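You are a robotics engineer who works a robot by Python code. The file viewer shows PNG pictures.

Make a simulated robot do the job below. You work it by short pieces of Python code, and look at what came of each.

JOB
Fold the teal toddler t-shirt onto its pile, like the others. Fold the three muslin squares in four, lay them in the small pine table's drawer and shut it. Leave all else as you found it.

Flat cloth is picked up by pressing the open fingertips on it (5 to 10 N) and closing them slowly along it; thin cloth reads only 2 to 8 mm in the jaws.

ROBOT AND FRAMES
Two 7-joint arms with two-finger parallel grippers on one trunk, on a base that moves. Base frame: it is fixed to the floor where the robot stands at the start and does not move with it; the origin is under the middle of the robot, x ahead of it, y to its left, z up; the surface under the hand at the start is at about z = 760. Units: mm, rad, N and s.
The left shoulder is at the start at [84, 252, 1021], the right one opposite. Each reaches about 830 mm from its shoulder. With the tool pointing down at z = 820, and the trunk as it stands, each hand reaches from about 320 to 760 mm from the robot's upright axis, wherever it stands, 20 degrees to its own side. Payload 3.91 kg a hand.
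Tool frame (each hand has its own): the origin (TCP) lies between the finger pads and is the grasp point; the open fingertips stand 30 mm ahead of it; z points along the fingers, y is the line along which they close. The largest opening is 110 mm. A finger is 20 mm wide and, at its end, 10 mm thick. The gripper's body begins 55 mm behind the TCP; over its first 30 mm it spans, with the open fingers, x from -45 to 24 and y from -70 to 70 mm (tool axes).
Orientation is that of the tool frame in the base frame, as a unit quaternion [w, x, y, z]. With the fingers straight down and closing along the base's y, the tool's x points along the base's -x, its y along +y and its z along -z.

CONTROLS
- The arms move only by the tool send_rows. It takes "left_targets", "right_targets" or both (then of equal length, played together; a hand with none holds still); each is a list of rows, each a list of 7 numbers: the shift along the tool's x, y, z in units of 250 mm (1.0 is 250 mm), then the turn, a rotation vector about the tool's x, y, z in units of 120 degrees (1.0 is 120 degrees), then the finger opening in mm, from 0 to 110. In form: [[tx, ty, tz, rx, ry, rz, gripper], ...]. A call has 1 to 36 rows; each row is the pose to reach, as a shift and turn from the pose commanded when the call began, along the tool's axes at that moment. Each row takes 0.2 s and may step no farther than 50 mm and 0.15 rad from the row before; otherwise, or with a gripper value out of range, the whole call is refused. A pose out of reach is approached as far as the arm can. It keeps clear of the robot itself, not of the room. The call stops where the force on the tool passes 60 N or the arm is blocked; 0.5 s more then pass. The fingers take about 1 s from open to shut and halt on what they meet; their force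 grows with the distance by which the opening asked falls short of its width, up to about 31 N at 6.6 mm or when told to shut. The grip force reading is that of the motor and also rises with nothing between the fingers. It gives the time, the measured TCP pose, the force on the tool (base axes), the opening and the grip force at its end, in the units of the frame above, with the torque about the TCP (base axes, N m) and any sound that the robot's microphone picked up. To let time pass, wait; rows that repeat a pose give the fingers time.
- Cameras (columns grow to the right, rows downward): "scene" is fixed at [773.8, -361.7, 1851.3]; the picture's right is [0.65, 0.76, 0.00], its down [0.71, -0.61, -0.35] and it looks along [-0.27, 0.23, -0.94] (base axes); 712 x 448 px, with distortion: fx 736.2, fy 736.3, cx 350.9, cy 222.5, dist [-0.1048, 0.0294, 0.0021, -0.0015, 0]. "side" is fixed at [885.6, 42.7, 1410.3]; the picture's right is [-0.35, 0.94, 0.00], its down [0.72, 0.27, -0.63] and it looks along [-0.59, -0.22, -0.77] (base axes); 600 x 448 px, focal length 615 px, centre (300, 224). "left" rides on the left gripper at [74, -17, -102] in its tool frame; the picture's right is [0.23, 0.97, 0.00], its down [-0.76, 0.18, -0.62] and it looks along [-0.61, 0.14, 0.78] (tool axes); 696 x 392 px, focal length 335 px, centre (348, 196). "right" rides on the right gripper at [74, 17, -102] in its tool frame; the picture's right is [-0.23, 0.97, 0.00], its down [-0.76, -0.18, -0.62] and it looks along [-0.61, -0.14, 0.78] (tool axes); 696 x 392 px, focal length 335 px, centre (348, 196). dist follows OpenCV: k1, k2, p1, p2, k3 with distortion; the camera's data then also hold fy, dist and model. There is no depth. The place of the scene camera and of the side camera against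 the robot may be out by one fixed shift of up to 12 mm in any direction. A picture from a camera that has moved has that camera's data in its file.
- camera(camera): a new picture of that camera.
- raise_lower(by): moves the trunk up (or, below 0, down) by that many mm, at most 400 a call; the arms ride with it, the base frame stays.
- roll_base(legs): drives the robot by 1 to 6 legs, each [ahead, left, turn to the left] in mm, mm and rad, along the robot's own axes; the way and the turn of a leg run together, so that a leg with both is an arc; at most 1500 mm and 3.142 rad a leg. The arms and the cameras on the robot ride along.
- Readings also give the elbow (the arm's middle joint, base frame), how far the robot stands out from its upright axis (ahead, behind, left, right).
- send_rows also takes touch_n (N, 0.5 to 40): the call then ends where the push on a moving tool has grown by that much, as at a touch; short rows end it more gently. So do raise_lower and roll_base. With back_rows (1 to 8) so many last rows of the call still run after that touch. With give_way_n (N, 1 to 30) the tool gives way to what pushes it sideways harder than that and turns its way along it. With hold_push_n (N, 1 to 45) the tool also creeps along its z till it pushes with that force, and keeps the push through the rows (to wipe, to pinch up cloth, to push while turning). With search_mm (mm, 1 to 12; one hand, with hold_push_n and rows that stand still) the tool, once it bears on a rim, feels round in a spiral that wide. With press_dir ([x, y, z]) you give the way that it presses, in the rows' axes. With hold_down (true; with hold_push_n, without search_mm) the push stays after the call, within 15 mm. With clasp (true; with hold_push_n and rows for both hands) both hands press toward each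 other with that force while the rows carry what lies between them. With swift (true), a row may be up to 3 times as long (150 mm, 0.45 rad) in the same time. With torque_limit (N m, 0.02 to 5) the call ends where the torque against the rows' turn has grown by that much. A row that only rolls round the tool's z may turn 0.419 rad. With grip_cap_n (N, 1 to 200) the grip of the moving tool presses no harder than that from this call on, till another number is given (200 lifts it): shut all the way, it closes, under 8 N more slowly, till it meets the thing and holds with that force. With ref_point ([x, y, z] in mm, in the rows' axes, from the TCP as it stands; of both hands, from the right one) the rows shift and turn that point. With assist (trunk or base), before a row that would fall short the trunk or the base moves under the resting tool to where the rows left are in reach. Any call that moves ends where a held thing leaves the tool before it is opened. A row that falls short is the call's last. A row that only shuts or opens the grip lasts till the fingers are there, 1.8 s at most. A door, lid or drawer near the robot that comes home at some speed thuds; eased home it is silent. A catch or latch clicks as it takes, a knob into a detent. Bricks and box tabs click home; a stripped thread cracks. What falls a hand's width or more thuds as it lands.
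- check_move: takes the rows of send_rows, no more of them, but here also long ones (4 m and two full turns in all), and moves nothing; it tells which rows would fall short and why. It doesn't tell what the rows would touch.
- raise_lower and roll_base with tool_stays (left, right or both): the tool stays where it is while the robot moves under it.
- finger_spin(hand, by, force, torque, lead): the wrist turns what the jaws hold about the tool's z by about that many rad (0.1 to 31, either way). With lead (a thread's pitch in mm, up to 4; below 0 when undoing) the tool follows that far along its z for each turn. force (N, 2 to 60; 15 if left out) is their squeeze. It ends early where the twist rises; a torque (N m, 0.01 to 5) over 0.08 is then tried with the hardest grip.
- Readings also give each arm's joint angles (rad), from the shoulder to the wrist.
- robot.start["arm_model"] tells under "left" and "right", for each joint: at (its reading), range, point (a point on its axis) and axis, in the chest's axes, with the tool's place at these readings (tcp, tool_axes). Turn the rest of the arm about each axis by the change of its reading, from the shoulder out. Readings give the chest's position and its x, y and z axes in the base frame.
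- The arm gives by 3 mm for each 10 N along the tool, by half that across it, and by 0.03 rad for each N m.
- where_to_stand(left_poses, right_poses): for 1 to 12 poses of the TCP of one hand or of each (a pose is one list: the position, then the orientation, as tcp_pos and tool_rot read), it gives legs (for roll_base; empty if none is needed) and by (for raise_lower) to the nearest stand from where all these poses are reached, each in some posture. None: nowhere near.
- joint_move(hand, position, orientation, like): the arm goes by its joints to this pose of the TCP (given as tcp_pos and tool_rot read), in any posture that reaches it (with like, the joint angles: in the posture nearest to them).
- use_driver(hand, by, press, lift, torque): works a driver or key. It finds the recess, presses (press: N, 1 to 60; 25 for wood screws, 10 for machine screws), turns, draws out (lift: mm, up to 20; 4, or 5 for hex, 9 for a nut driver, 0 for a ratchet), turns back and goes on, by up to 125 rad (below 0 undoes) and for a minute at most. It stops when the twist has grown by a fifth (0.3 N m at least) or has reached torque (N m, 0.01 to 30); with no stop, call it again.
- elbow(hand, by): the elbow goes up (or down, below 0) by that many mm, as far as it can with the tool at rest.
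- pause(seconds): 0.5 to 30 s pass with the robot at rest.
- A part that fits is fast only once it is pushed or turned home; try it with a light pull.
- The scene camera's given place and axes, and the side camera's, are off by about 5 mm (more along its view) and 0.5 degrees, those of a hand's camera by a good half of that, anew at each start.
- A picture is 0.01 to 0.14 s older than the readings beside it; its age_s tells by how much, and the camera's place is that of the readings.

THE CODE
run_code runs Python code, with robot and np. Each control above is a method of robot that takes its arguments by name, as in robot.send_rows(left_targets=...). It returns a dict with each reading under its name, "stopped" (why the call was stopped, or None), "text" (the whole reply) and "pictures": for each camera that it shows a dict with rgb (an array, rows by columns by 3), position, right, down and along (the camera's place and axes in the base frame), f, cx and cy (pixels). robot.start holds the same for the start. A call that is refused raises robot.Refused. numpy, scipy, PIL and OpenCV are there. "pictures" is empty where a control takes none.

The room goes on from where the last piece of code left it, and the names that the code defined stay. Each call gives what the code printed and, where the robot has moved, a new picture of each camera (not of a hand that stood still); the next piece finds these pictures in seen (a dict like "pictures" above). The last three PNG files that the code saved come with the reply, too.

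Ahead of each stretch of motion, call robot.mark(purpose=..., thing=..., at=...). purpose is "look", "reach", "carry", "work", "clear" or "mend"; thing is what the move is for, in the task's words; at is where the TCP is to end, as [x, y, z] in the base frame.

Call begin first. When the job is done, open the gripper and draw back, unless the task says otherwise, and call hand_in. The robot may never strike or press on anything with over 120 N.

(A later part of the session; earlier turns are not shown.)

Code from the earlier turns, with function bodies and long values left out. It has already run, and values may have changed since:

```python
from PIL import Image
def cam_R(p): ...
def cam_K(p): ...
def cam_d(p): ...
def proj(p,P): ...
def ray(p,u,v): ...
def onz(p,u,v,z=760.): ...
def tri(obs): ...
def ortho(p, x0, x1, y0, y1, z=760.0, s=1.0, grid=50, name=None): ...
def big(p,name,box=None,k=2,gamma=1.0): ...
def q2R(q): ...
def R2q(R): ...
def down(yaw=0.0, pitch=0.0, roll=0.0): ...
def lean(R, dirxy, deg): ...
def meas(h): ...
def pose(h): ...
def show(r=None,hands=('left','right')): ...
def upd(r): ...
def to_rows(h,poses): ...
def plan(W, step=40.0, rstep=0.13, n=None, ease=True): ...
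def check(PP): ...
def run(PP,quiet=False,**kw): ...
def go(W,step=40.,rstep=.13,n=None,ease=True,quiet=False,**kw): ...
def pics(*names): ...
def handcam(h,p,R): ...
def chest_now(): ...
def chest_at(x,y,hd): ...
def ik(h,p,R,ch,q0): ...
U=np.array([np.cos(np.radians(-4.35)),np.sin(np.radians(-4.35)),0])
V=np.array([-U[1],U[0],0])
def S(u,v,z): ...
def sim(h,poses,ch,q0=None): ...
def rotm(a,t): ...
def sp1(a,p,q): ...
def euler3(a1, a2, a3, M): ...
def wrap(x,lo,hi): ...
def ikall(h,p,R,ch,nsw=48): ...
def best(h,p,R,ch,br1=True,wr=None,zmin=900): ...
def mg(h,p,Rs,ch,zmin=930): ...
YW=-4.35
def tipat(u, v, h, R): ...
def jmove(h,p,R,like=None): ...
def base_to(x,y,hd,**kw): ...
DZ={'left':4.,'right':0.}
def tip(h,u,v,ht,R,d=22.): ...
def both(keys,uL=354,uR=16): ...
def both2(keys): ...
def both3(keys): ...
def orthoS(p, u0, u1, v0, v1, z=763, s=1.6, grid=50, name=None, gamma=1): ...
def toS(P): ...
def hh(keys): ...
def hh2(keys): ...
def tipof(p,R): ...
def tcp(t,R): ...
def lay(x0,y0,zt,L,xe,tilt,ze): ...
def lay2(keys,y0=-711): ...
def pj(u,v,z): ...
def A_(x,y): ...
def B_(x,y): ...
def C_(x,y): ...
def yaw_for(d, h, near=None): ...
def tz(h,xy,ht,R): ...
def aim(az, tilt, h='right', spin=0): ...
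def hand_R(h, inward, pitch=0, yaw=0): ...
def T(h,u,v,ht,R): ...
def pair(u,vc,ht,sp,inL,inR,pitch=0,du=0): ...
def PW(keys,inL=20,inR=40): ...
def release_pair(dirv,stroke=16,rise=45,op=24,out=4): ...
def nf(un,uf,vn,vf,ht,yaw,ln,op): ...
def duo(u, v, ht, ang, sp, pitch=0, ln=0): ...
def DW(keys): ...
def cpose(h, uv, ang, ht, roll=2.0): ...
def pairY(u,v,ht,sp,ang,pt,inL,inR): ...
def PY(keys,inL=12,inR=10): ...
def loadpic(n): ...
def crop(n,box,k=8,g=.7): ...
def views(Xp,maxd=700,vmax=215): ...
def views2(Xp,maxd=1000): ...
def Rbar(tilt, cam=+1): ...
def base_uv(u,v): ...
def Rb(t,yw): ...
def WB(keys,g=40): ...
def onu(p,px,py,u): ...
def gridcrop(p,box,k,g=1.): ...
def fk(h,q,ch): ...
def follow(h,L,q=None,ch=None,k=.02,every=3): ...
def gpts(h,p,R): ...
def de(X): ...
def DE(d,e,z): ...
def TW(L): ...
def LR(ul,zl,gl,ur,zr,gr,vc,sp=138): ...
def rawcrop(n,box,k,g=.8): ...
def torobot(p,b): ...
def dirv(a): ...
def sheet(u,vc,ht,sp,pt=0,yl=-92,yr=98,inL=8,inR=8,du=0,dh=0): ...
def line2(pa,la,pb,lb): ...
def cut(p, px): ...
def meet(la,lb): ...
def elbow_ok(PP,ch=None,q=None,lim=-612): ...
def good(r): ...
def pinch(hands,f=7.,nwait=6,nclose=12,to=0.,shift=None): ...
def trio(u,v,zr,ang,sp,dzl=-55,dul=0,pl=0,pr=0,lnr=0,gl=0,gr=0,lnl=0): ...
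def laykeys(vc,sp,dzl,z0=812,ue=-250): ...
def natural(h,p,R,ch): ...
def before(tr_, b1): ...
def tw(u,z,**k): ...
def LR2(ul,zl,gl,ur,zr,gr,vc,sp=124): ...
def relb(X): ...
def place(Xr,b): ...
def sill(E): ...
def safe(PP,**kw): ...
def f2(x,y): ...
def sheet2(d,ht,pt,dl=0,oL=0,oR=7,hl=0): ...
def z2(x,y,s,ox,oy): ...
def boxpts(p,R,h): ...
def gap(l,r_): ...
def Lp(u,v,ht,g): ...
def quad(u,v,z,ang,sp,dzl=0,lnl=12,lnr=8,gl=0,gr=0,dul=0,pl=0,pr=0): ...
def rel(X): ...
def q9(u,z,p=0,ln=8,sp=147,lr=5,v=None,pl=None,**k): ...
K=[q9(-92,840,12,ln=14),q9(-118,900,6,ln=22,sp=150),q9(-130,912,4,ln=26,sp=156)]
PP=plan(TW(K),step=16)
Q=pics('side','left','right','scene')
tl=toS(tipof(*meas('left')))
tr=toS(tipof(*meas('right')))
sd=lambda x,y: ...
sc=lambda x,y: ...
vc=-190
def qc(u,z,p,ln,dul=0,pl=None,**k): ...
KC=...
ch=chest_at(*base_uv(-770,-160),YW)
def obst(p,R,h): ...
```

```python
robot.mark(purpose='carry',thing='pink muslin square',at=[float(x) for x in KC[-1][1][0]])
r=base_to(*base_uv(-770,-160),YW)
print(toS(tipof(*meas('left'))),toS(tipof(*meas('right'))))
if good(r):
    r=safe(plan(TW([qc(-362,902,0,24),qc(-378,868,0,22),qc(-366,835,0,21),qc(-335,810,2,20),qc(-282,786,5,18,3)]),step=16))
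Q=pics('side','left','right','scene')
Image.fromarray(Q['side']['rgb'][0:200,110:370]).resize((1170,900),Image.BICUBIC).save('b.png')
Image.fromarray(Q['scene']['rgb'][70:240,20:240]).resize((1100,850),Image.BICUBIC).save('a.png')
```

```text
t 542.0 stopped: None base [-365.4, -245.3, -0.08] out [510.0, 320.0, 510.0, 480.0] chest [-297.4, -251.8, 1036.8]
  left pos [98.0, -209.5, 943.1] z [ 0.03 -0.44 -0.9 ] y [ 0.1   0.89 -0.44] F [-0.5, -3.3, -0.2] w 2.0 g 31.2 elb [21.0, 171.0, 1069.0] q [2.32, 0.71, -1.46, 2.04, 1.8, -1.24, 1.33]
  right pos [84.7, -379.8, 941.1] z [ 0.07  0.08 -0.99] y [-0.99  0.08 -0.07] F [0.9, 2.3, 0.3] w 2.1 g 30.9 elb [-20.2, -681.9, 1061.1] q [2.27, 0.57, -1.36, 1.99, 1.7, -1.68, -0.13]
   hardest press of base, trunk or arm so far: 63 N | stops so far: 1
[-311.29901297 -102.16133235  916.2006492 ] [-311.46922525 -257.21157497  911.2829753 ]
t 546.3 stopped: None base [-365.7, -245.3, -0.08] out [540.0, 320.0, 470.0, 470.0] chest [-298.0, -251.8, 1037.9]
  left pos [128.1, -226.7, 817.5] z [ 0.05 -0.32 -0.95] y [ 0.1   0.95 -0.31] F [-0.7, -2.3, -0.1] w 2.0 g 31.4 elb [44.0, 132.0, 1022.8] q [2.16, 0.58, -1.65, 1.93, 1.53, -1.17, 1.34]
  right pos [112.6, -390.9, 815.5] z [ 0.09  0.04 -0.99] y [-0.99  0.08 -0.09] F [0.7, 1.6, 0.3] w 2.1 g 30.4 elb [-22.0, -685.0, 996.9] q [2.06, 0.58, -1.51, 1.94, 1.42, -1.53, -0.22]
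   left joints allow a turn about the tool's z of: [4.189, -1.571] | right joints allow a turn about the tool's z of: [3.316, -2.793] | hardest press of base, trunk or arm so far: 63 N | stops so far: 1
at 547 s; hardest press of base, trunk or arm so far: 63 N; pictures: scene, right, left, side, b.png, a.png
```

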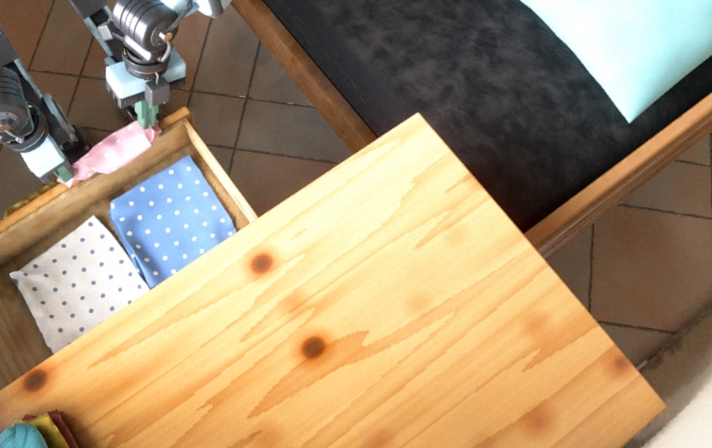

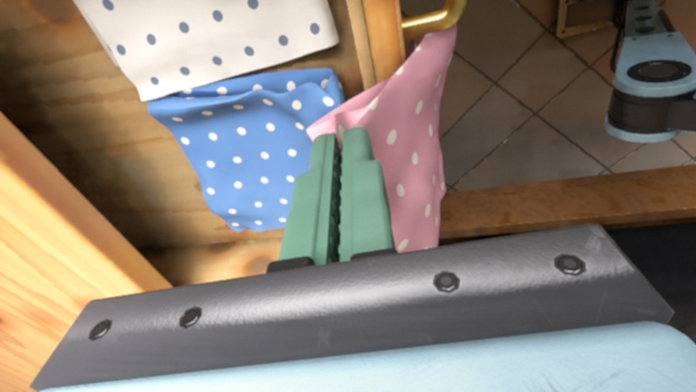

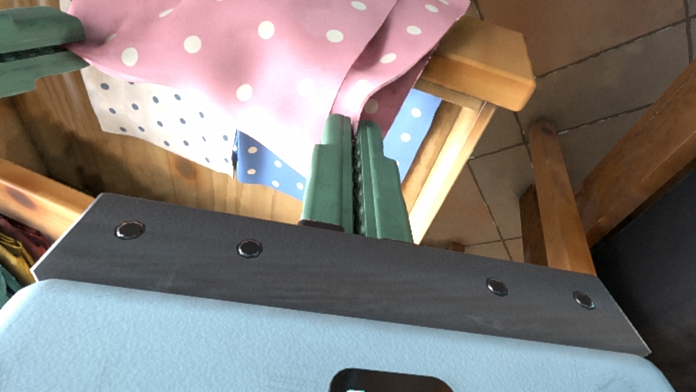

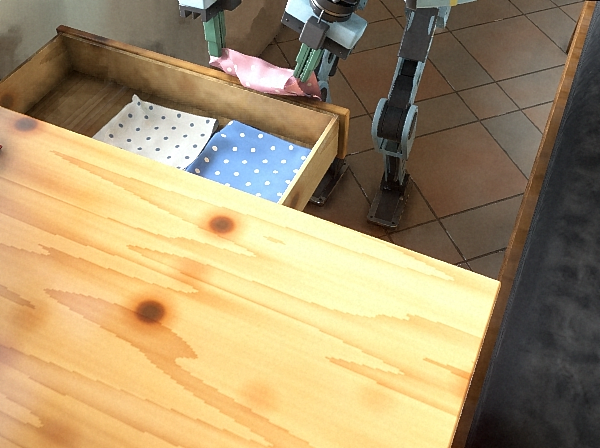

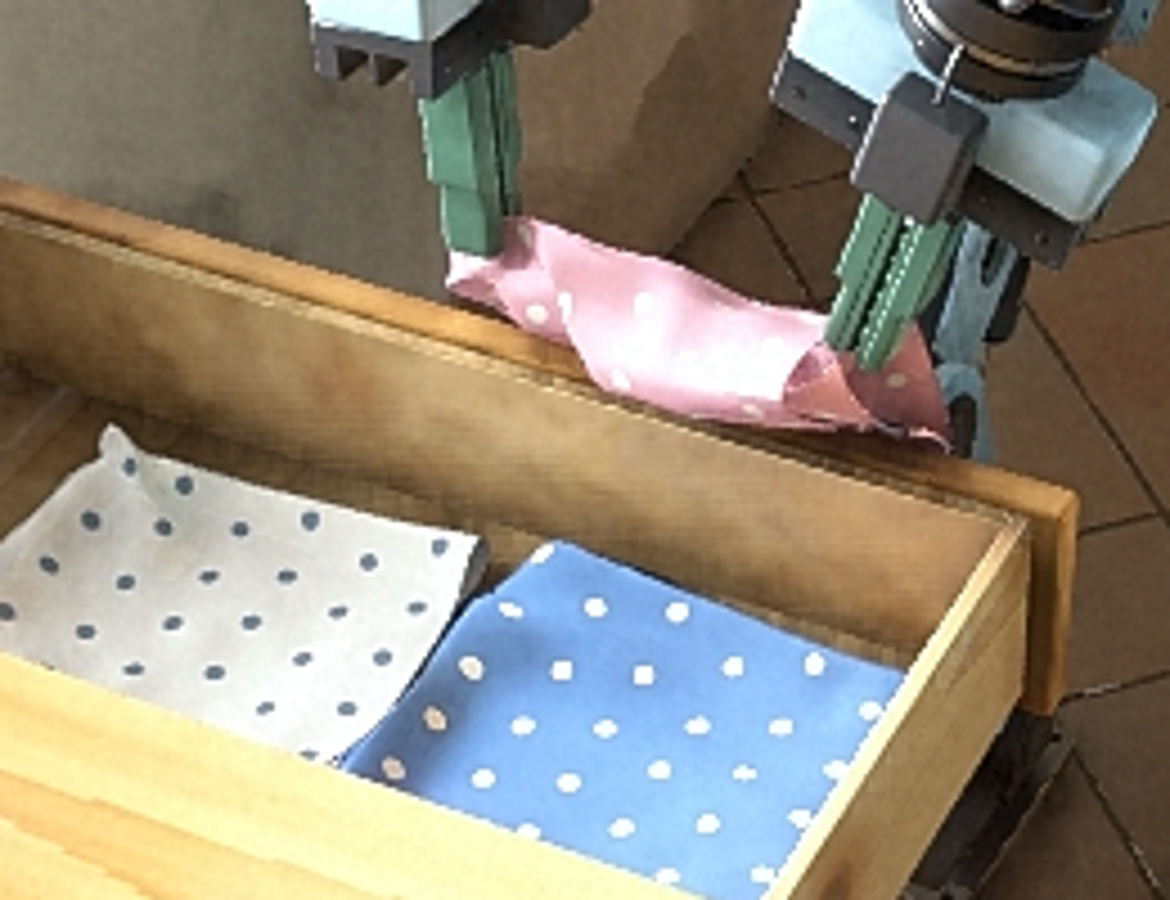

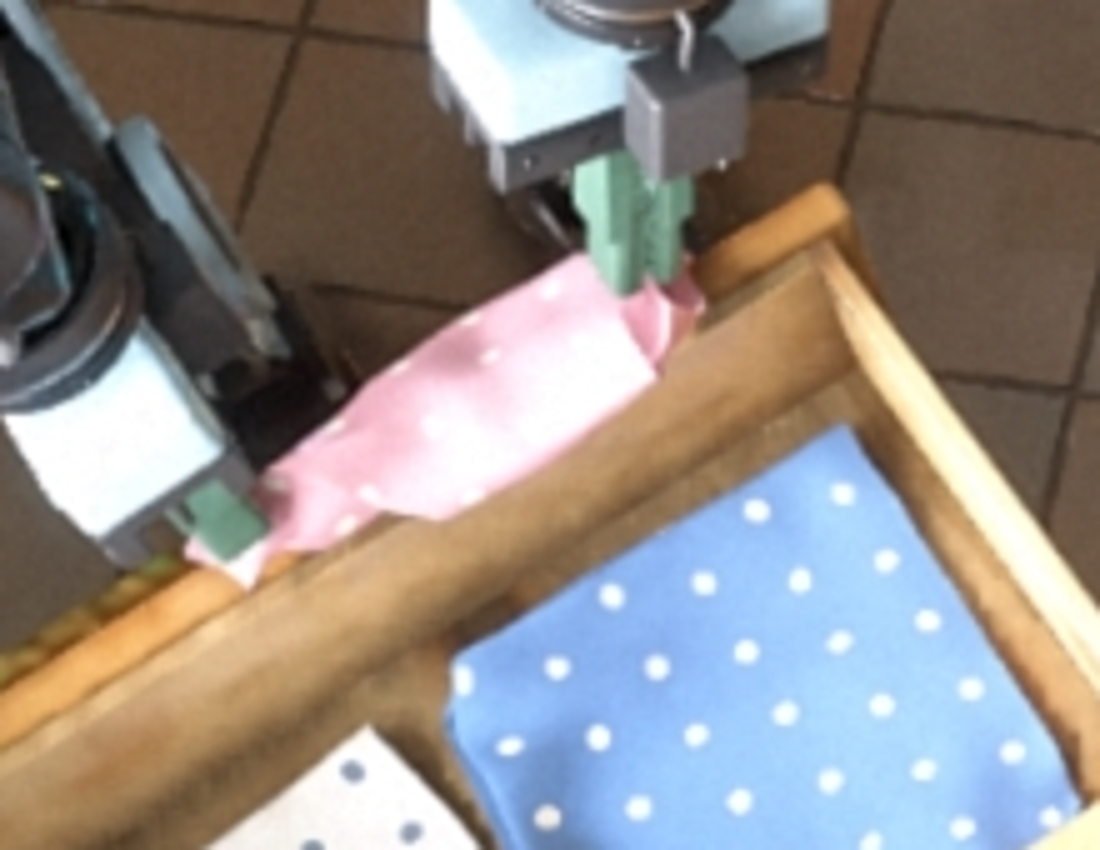

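```python
r=safe(plan(TW([qc(-226,754,9,15,8),qc(-172,716,13,11,13),qc(-132,689,16,8,17,pl=18),qc(-112,678,18,6,18,pl=20)]),step=15))
Q=pics('side','left','right','scene')
Image.fromarray(Q['side']['rgb'][60:240,130:370]).resize((1200,900),Image.BICUBIC).save('b.png')
Image.fromarray(Q['scene']['rgb'][130:310,60:280]).resize((1100,900),Image.BICUBIC).save('a.png')
```

```text
t 550.6 stopped: None base [-365.7, -245.3, -0.08] out [690.0, 320.0, 370.0, 420.0] chest [-297.8, -251.5, 1036.4]
  left pos [304.7, -246.2, 709.8] z [ 0.33 -0.14 -0.93] y [ 0.12  0.99 -0.1 ] F [-0.8, -2.0, 0.1] w 2.1 g 30.8 elb [66.9, 18.9, 970.9] q [2.03, 0.23, -1.78, 1.17, 1.28, -1.02, 1.04]
  right pos [274.7, -403.4, 707.2] z [ 0.31  0.03 -0.95] y [-0.95  0.07 -0.31] F [0.8, 1.2, 0.4] w 2.1 g 31.2 elb [2.0, -623.0, 948.1] q [1.93, 0.38, -1.61, 1.32, 1.14, -1.17, -0.55]
   left joints allow a turn about the tool's z of: [4.014, -2.618] | right joints allow a turn about the tool's z of: [4.363, -2.443] | hardest press of base, trunk or arm so far: 63 N | stops so far: 1
at 551 s; hardest press of base, trunk or arm so far: 63 N; pictures: scene, right, left, side, b.png, a.png
```

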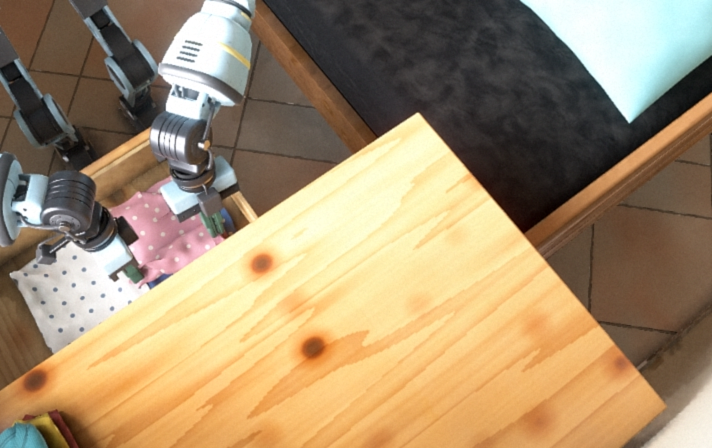

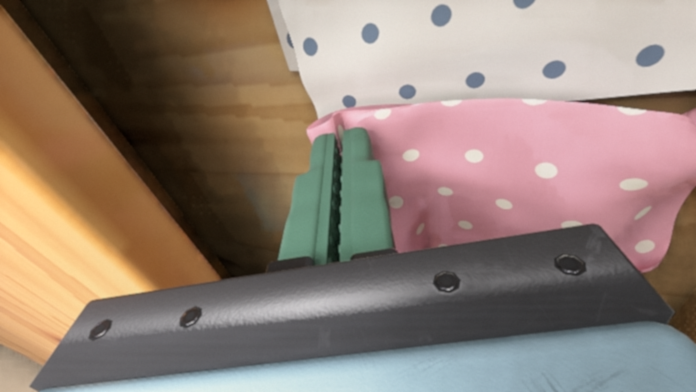

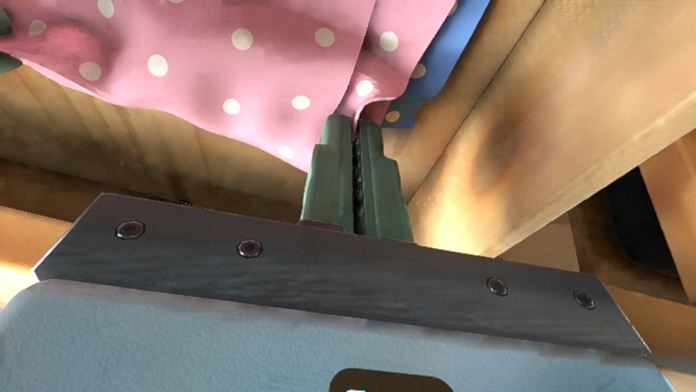

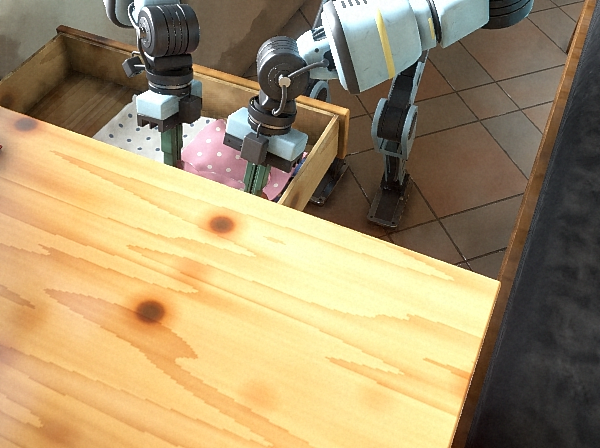

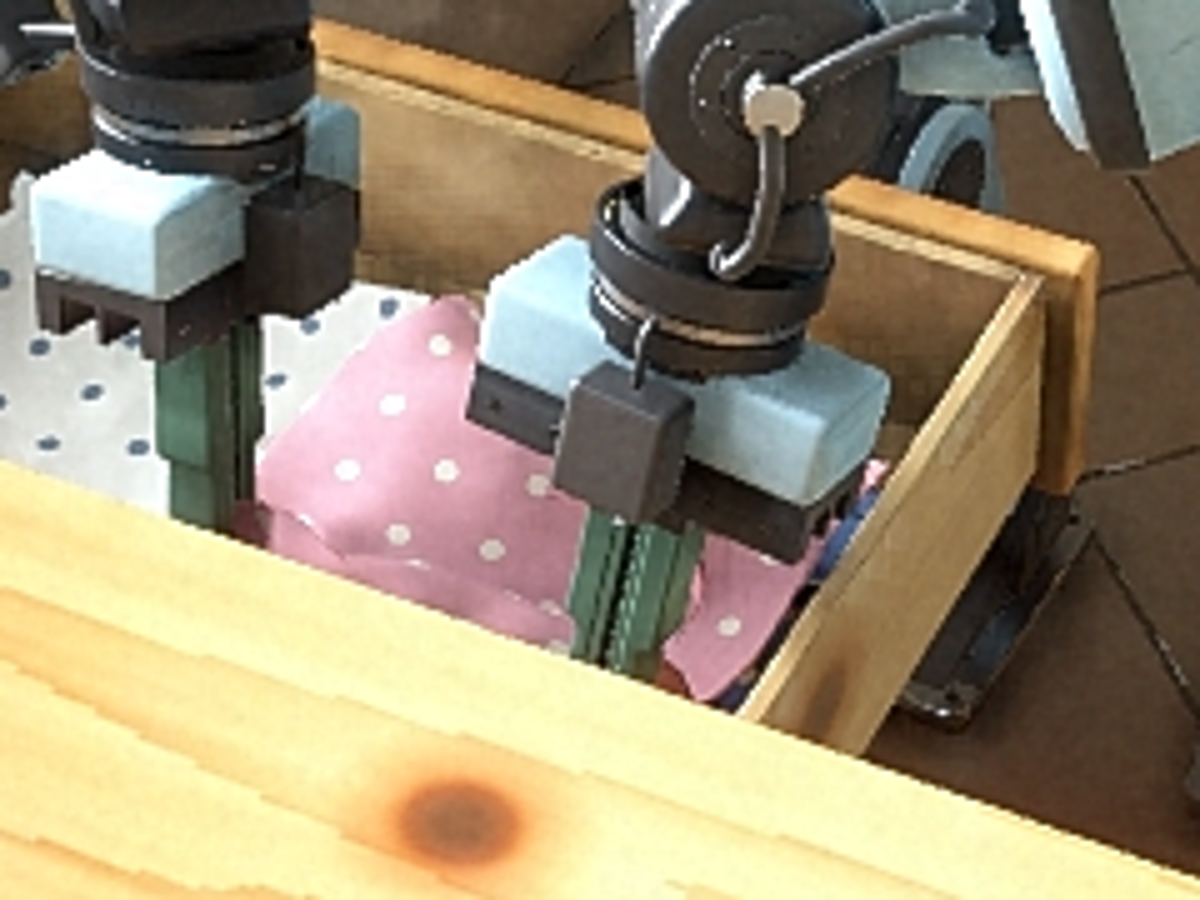

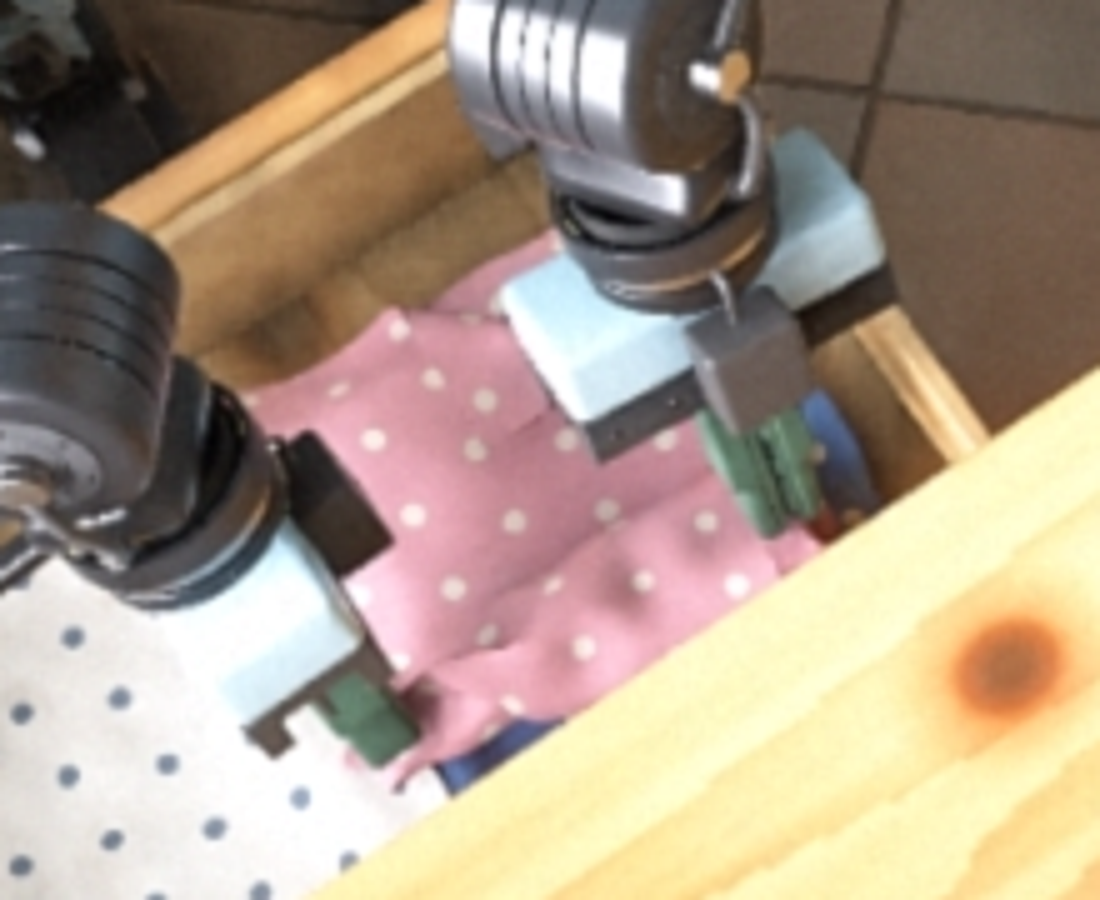

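```python
(pl_,Rl_,_),(pr_,Rr_,_)=qc(-110,671,18,6,18,pl=20)
tl_=tipof(pl_,Rl_); tr_=tipof(pr_,Rr_)
def Lk(du,dv,dz,g,R=Rl_): return (tcp(tl_+du*U+dv*V+[0,0,dz],R),R,g)
def Rk(du,dv,dz,g,R=Rr_): return (tcp(tr_+du*U+dv*V+[0,0,dz],R),R,g)
Rl2=lean(Rl_,U,-10); Rr2=lean(Rr_,U,-10)
W={'left':[Lk(0,-2,0,0),Lk(0,4,2,12),Lk(0,9,7,20),Lk(-2,13,24,20),Lk(-14,10,70,22),Lk(-50,8,135,30,Rl2)],
   'right':[Rk(0,0,0,0),Rk(5,0,2,12),Rk(11,0,7,22),Rk(16,0,24,22),Rk(8,-4,70,24),Rk(-32,-22,135,30,Rr2)]}
PP=plan(W,step=13,ease=False); print(len(PP['left']))
print([min(obst(*k[:2],'left')[n] for k in PP['left']) for n in('slab','wall')],min(obst(*k[:2],'right')['slab'] for k in PP['right']))
robot.mark(purpose='clear',thing='pink muslin square',at=[float(x) for x in W['right'][-1][0]])
r=safe(PP)
Q=pics('side','left','right','scene')
Image.fromarray(np.hstack([orthoS(Q['left'],-300,-30,-320,-40,z=668,s=2.6,grid=20),orthoS(Q['right'],-300,-30,-320,-40,z=664,s=2.6,grid=20,gamma=.8)])).save('b.png')
Image.fromarray(Q['scene']['rgb'][130:310,60:280]).resize((1100,900),Image.BICUBIC).save('a.png')
```

```text
13
[28, 11] 22
t 554.0 stopped: None base [-365.6, -245.2, -0.08] out [670.0, 320.0, 390.0, 440.0] chest [-297.8, -251.6, 1037.0]
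  left pos [261.6, -234.4, 838.9] z [ 0.16 -0.12 -0.98] y [ 0.1   0.99 -0.11] F [-0.2, -0.7, 0.0] w 30.0 g 0.0 elb [67.9, 49.9, 1042.9] q [2.23, 0.32, -1.67, 1.36, 1.55, -1.32, 1.04]
  right pos [248.7, -423.4, 835.8] z [ 0.15  0.04 -0.99] y [-0.99  0.08 -0.14] F [0.5, -0.1, 0.3] w 31.1 g 0.1 elb [1.1, -647.1, 1010.0] q [2.11, 0.45, -1.48, 1.41, 1.42, -1.5, -0.62]
   left joints allow a turn about the tool's z of: [4.014, -1.92] | right joints allow a turn about the tool's z of: [3.665, -2.269] | hardest press of base, trunk or arm so far: 63 N | stops so far: 1
at 554 s; hardest press of base, trunk or arm so far: 63 N; pictures: scene, right, left, side, b.png, a.png
```

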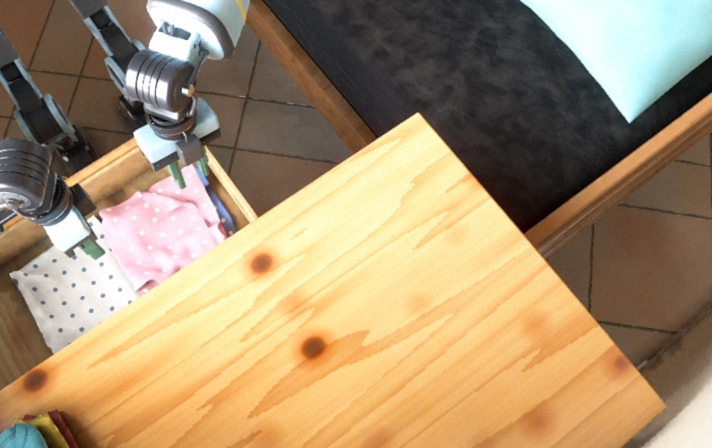

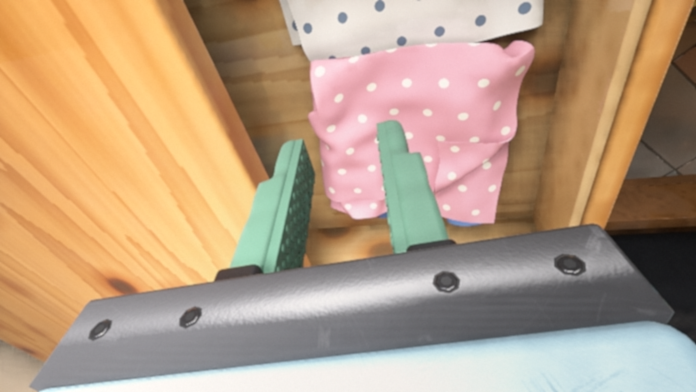

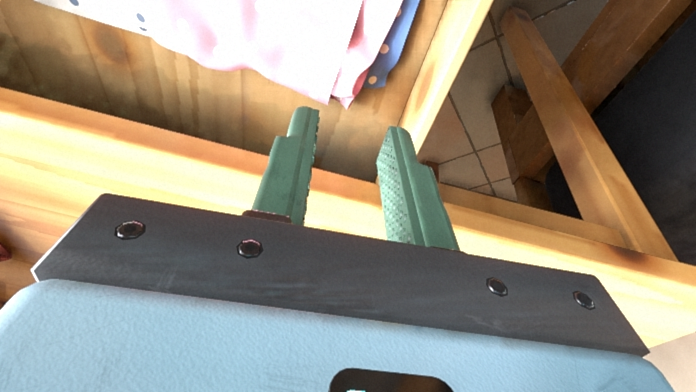

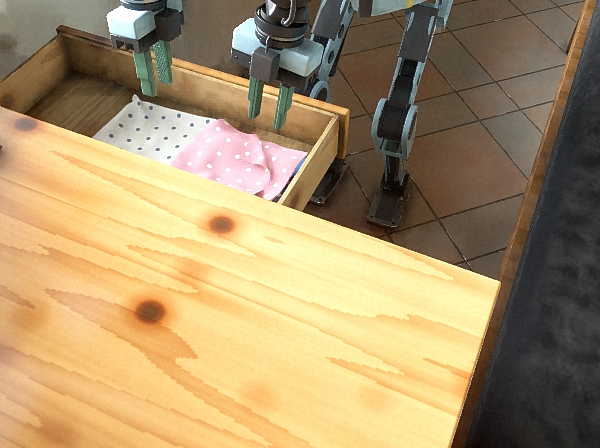

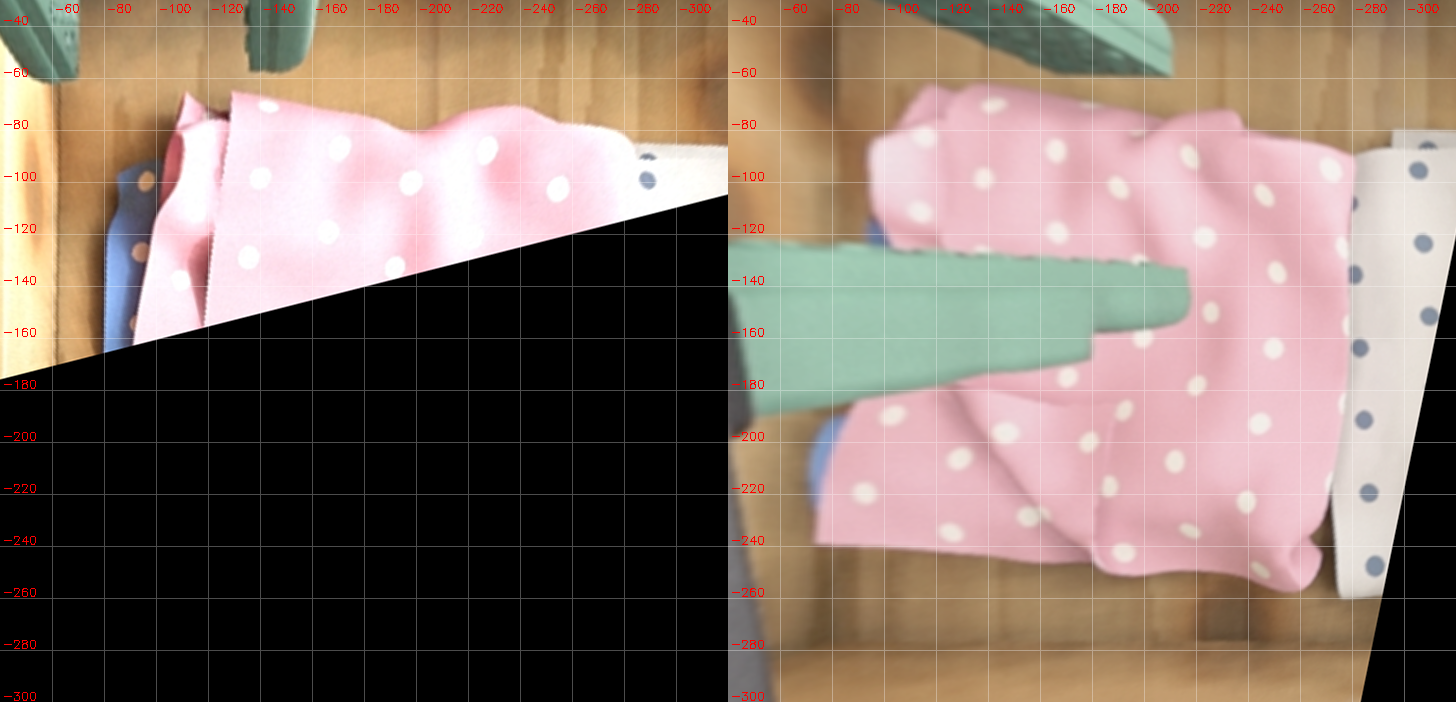

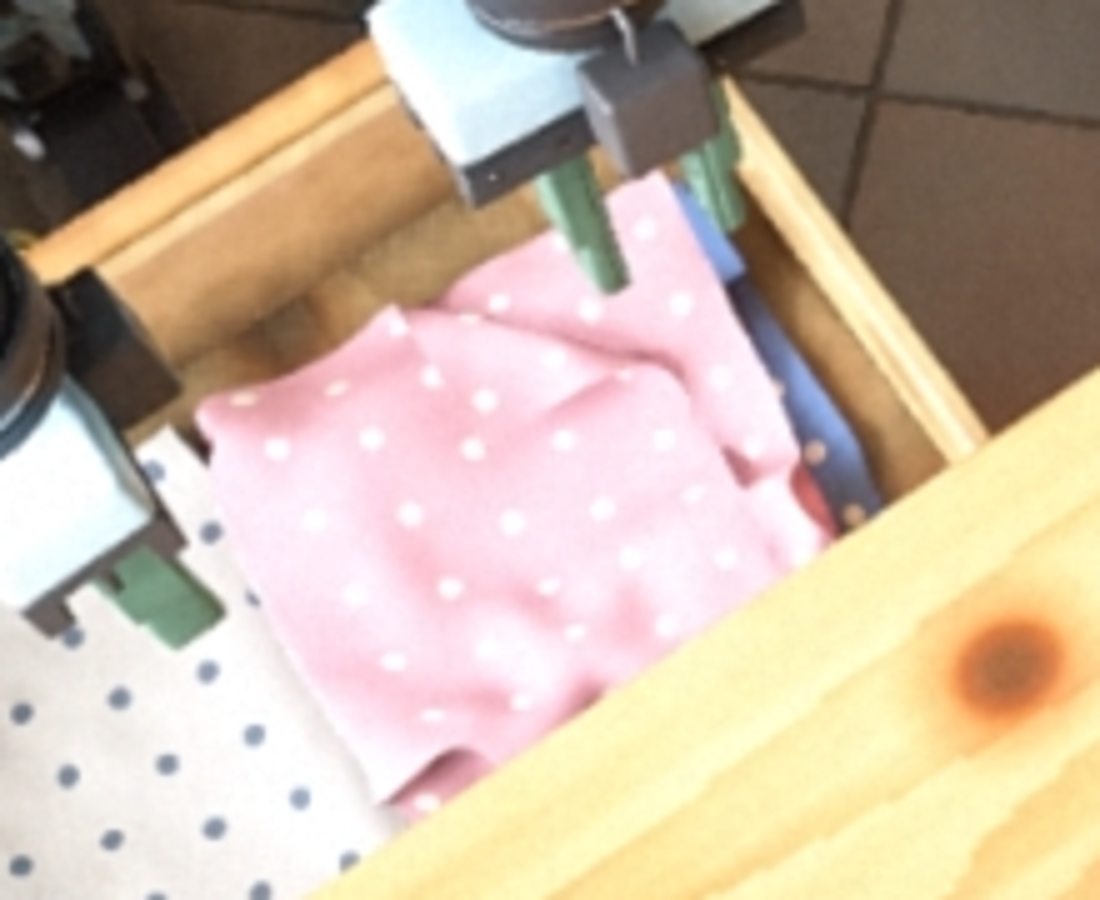

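```python
Image.fromarray(Q['side']['rgb'][105:215,160:320]).resize((1280,880),Image.BICUBIC).point(lambda x:255*(x/255)**2).save('a.png')
Image.fromarray(Q['right']['rgb'][25:240,290:550]).resize((1170,968),Image.BICUBIC).point(lambda x:255*(x/255)**1.5).save('b.png')
Image.fromarray(np.hstack([orthoS(Q['scene'],-300,-30,-320,-40,z=668,s=2.6,grid=20,gamma=2.5),orthoS(Q['side'],-300,-30,-320,-40,z=668,s=2.6,grid=20,gamma=2)])).save('c.png')
```

```text
at 554 s; hardest press of base, trunk or arm so far: 63 N; pictures: a.png, b.png, c.png
```

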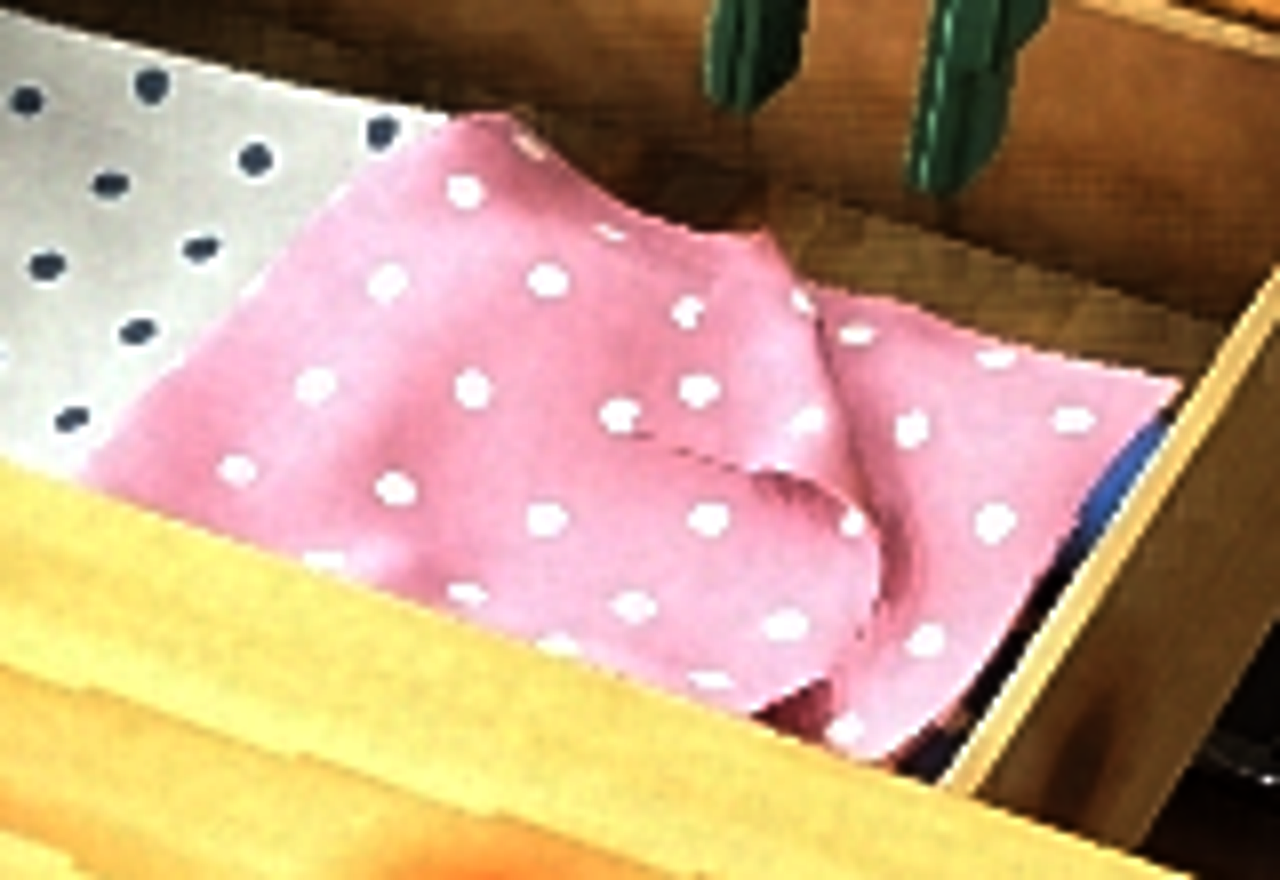

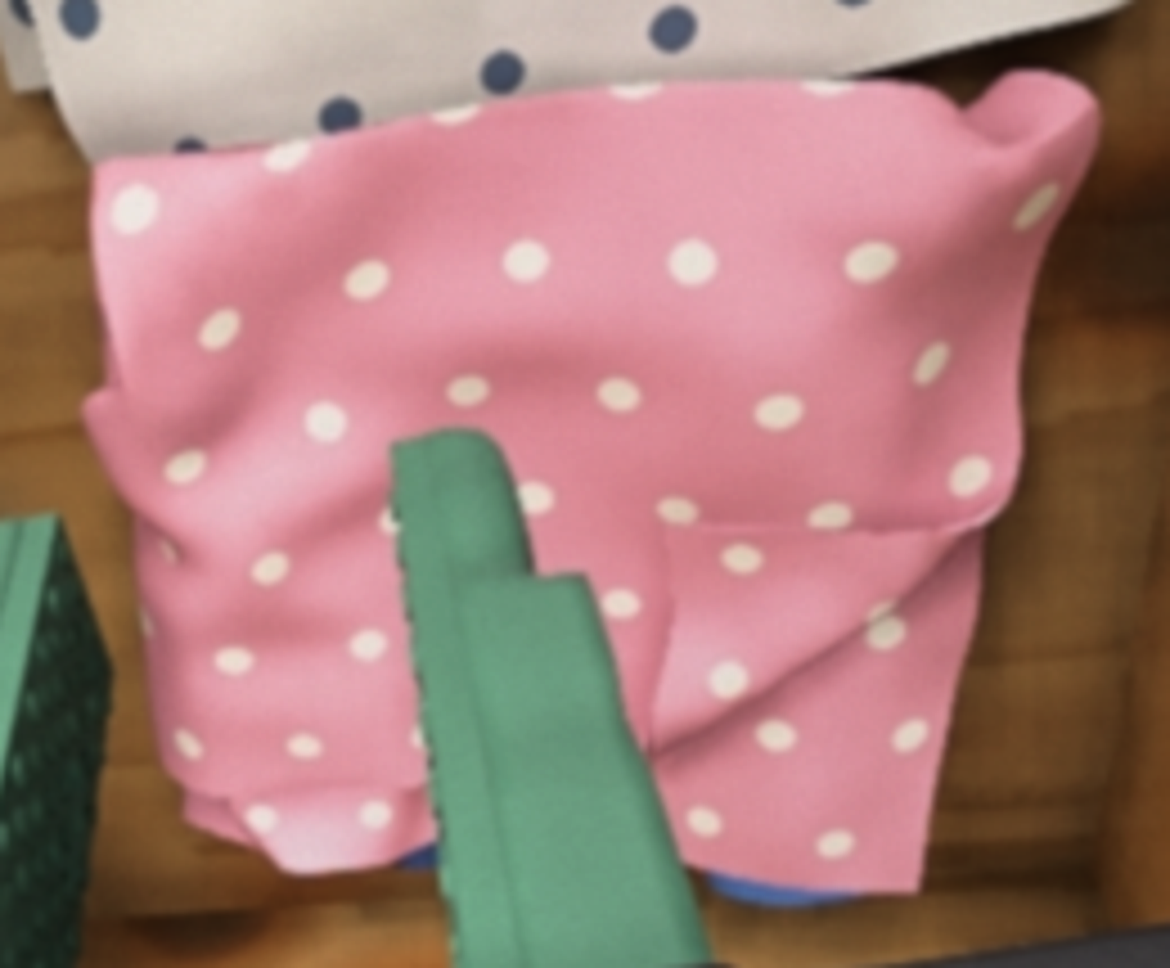

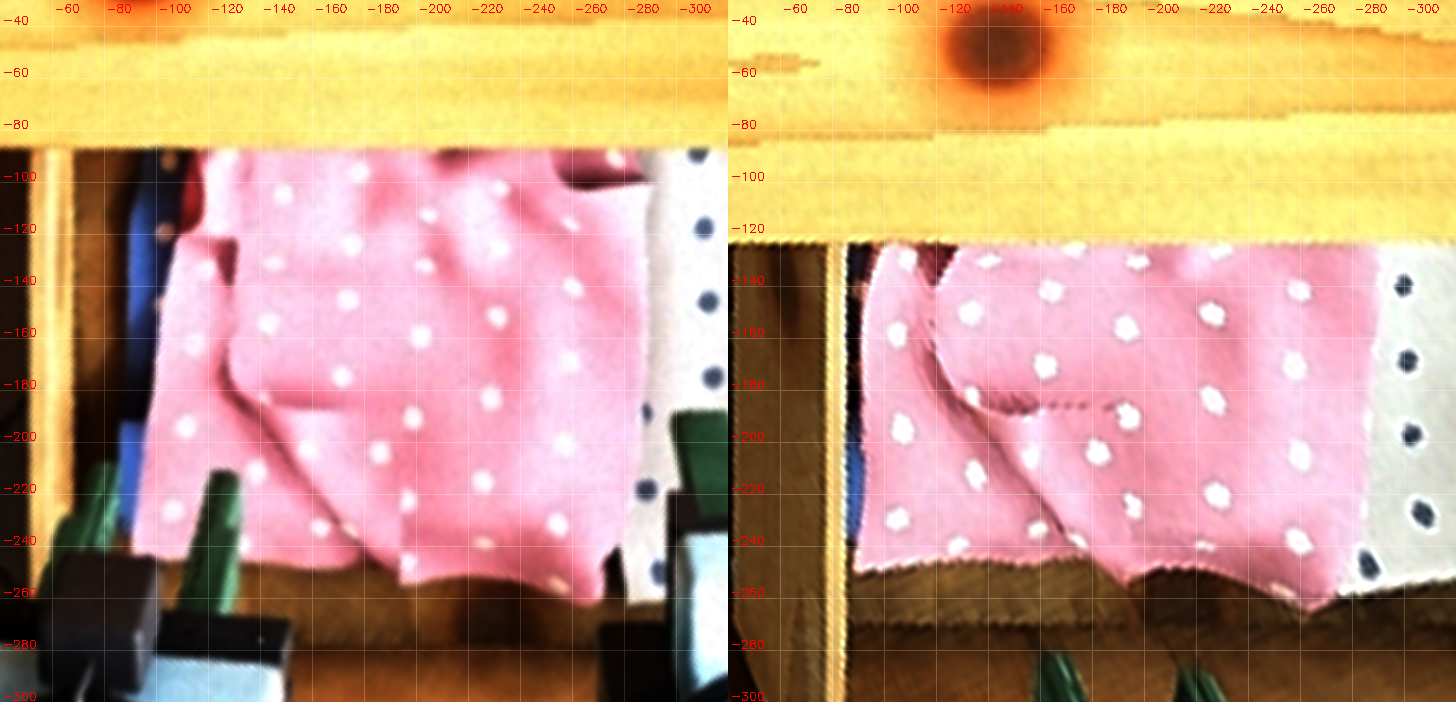

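```python
sd=lambda x,y:(Q['side'],*z2(x,y,8,160,105)); rc=lambda x,y:(Q['right'],*z2(x,y,4.5,290,25)); sc=lambda x,y:(Q['scene'],*z2(x,y,5,60,130))
D=[('flap dot',(700,390),(742,559),(484,400)),('flap dot2',(807,418),(729,679),(553,357)),('beside corner',(620,414),(677,511),(474,449)),('beside2',(688,311),(830,516),(432,376)),('beside3',(708,518),(621,603),(562,439)),('in1',(547,518),(535,498),(513,521)),('in2',(472,388),(618,395),(410,514)),('in3',(548,280),(778,411),(371,438)),('2nd layer',(912,429),(775,735),(590,309)),('2nd b',(1073,419),(835,845),(645,227)),('r1',(463,190),(870,262),(277,448)),('r2',(315,385),(525,261),(355,594))]
for nm,a,b,c in D:
    X,e=tri([sd(*a),rc(*b)]); X2,e2=tri([sc(*c),rc(*b)]); X3,e3=tri([sc(*c),sd(*a)])
    print(nm,toS(X).round(),np.abs(e).max(),toS(X2).round(),np.abs(e2).max(),toS(X3).round(),np.abs(e3).max())
```

```text
flap dot [-201. -181.  670.] 1.5 [-200. -187.  676.] 0.6 [-208. -186.  662.] 0.7
flap dot2 [-198. -154.  675.] 1.9 [-197. -159.  680.] 1.1 [-205. -158.  668.] 0.8
beside corner [-189. -194.  668.] 1.2 [-188. -199.  674.] 0.1 [-195. -198.  661.] 0.7
beside2 [-217. -193.  674.] 1.7 [-216. -197.  680.] 1.1 [-224. -196.  668.] 0.6
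beside3 [-176. -167.  660.] 1.0 [-176. -172.  666.] 0.5 [-184. -171.  651.] 0.5
in1 [-161. -197.  662.] 0.9 [-160. -201.  667.] 0.1 [-167. -201.  654.] 0.6
in2 [-179. -224.  673.] 1.0 [-178. -229.  679.] 0.1 [-185. -229.  665.] 0.6
in3 [-207. -221.  681.] 1.8 [-205. -225.  687.] 0.6 [-214. -225.  674.] 0.7
2nd layer [-207. -134.  671.] 1.8 [-206. -139.  676.] 1.2 [-215. -138.  664.] 0.8
2nd b [-220. -102.  676.] 1.9 [-219. -108.  680.] 1.6 [-228. -105.  669.] 0.8
r1 [-221. -249.  685.] 1.6 [-219. -253.  693.] 0.7 [-227. -253.  679.] 0.6
r2 [-165. -254.  674.] 0.6 [-164. -258.  680.] 0.8 [-171. -259.  667.] 0.5
at 554 s; hardest press of base, trunk or arm so far: 63 N; pictures: none, as the robot has not moved
```

```python
ch=chest_at(*base_uv(-770,-160),YW)
for v in(-340,-310):
  for yw in(0,-15,20):
    print(v,yw,[natural('right',tcp(S(u,v,666),lean(down(YW+yw),U,p)),lean(down(YW+yw),U,p),ch) for u,p in((-375,15),(-300,20),(-200,25),(-86,30))])
```

```text
-340 0 [(0.16, 0.86, [-476, -644, 905]), (0.34, 0.81, [-465, -634, 905]), (0.65, 0.72, [-430, -608, 932]), (0.92, 0.55, [-402, -560, 924])]
-340 -15 [(0.16, 0.86, [-476, -644, 905]), (0.34, 0.81, [-465, -634, 905]), (0.65, 0.72, [-430, -608, 932]), (0.92, 0.55, [-402, -560, 924])]
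-340 20 [(0.16, 0.86, [-476, -644, 905]), (0.34, 0.81, [-465, -634, 905]), (0.65, 0.72, [-430, -608, 932]), (0.92, 0.55, [-402, -559, 924])]
-310 0 [(0.19, 0.75, [-450, -617, 903]), (0.37, 0.72, [-443, -609, 904]), (0.67, 0.64, [-414, -586, 932]), (0.88, 0.48, [-392, -538, 925])]
-310 -15 [(0.19, 0.75, [-451, -617, 903]), (0.37, 0.72, [-443, -609, 904]), (0.67, 0.64, [-414, -586, 932]), (0.88, 0.48, [-392, -538, 925])]
-310 20 [(0.19, 0.75, [-450, -617, 903]), (0.37, 0.72, [-443, -609, 904]), (0.67, 0.64, [-414, -586, 932]), (0.88, 0.48, [-392, -538, 925])]
at 554 s; hardest press of base, trunk or arm so far: 63 N; pictures: none, as the robot has not moved
```

```python
Q0=Q
dS=np.array([-.667,.747]); D3=dS[0]*U+dS[1]*V
RS=down(YW+132); RLr=down(YW-5)
def Rs(s,z,g=14,o=0): 
    c=np.array([-187.,-191.])+s*dS+o*np.array([dS[1],-dS[0]]); return (tcp(S(c[0],c[1],z),RS),RS,g)
Rmid=down(YW+112)
W={'left':[(tcp(S(-215,-10,850),RLr),RLr,40),(tcp(S(-310,60,872),RLr),RLr,50),(tcp(S(-335,70,875),RLr),RLr,50)],
   'right':[(tcp(S(-156,-262,790),Rmid),Rmid,22),Rs(-22,735),Rs(-18,702)]}
PP=plan(W,step=26,rstep=.12); print(len(PP['left']),min(gap(a,b) for a,b in zip(PP['left'],PP['right'])),[min(obst(*k[:2],'right')[n] for k in PP['right']) for n in('slab','front','wall')])
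robot.mark(purpose='mend',thing='pink muslin square',at=[float(x) for x in Rs(-16,664)[0]])
r=safe(PP)
Q=pics('side','right','scene')
Image.fromarray(Q['right']['rgb'][0:260,160:560]).resize((1400,910),Image.BICUBIC).save('b.png')
```

```text
13 90.19911951913102 [65, 62, 91]
t 557.6 stopped: None base [-365.7, -245.2, -0.08] out [660.0, 320.0, 570.0, 350.0] chest [-297.7, -251.9, 1035.4]
  left pos [88.0, -49.4, 904.8] z [-0. -0. -1.] y [ 0.16  0.99 -0.  ] F [-0.1, -0.8, 0.0] w 51.0 g 0.1 elb [-32.0, 235.1, 1077.9] q [2.43, 0.95, -1.64, 2.14, 1.77, -1.6, 1.11]
  right pos [226.8, -335.0, 732.0] z [-0.  0. -1.] y [-0.79 -0.61  0.  ] F [0.5, -0.2, 0.3] w 14.0 g 0.1 elb [22.9, -563.0, 961.9] q [1.99, 0.19, -1.59, 1.19, 1.42, -1.46, -1.3]
   left joints allow a turn about the tool's z of: [4.014, -1.92] | right joints allow a turn about the tool's z of: [4.363, -1.571] | hardest press of base, trunk or arm so far: 63 N | stops so far: 1
at 558 s; hardest press of base, trunk or arm so far: 63 N; pictures: scene, right, left, side, b.png
```

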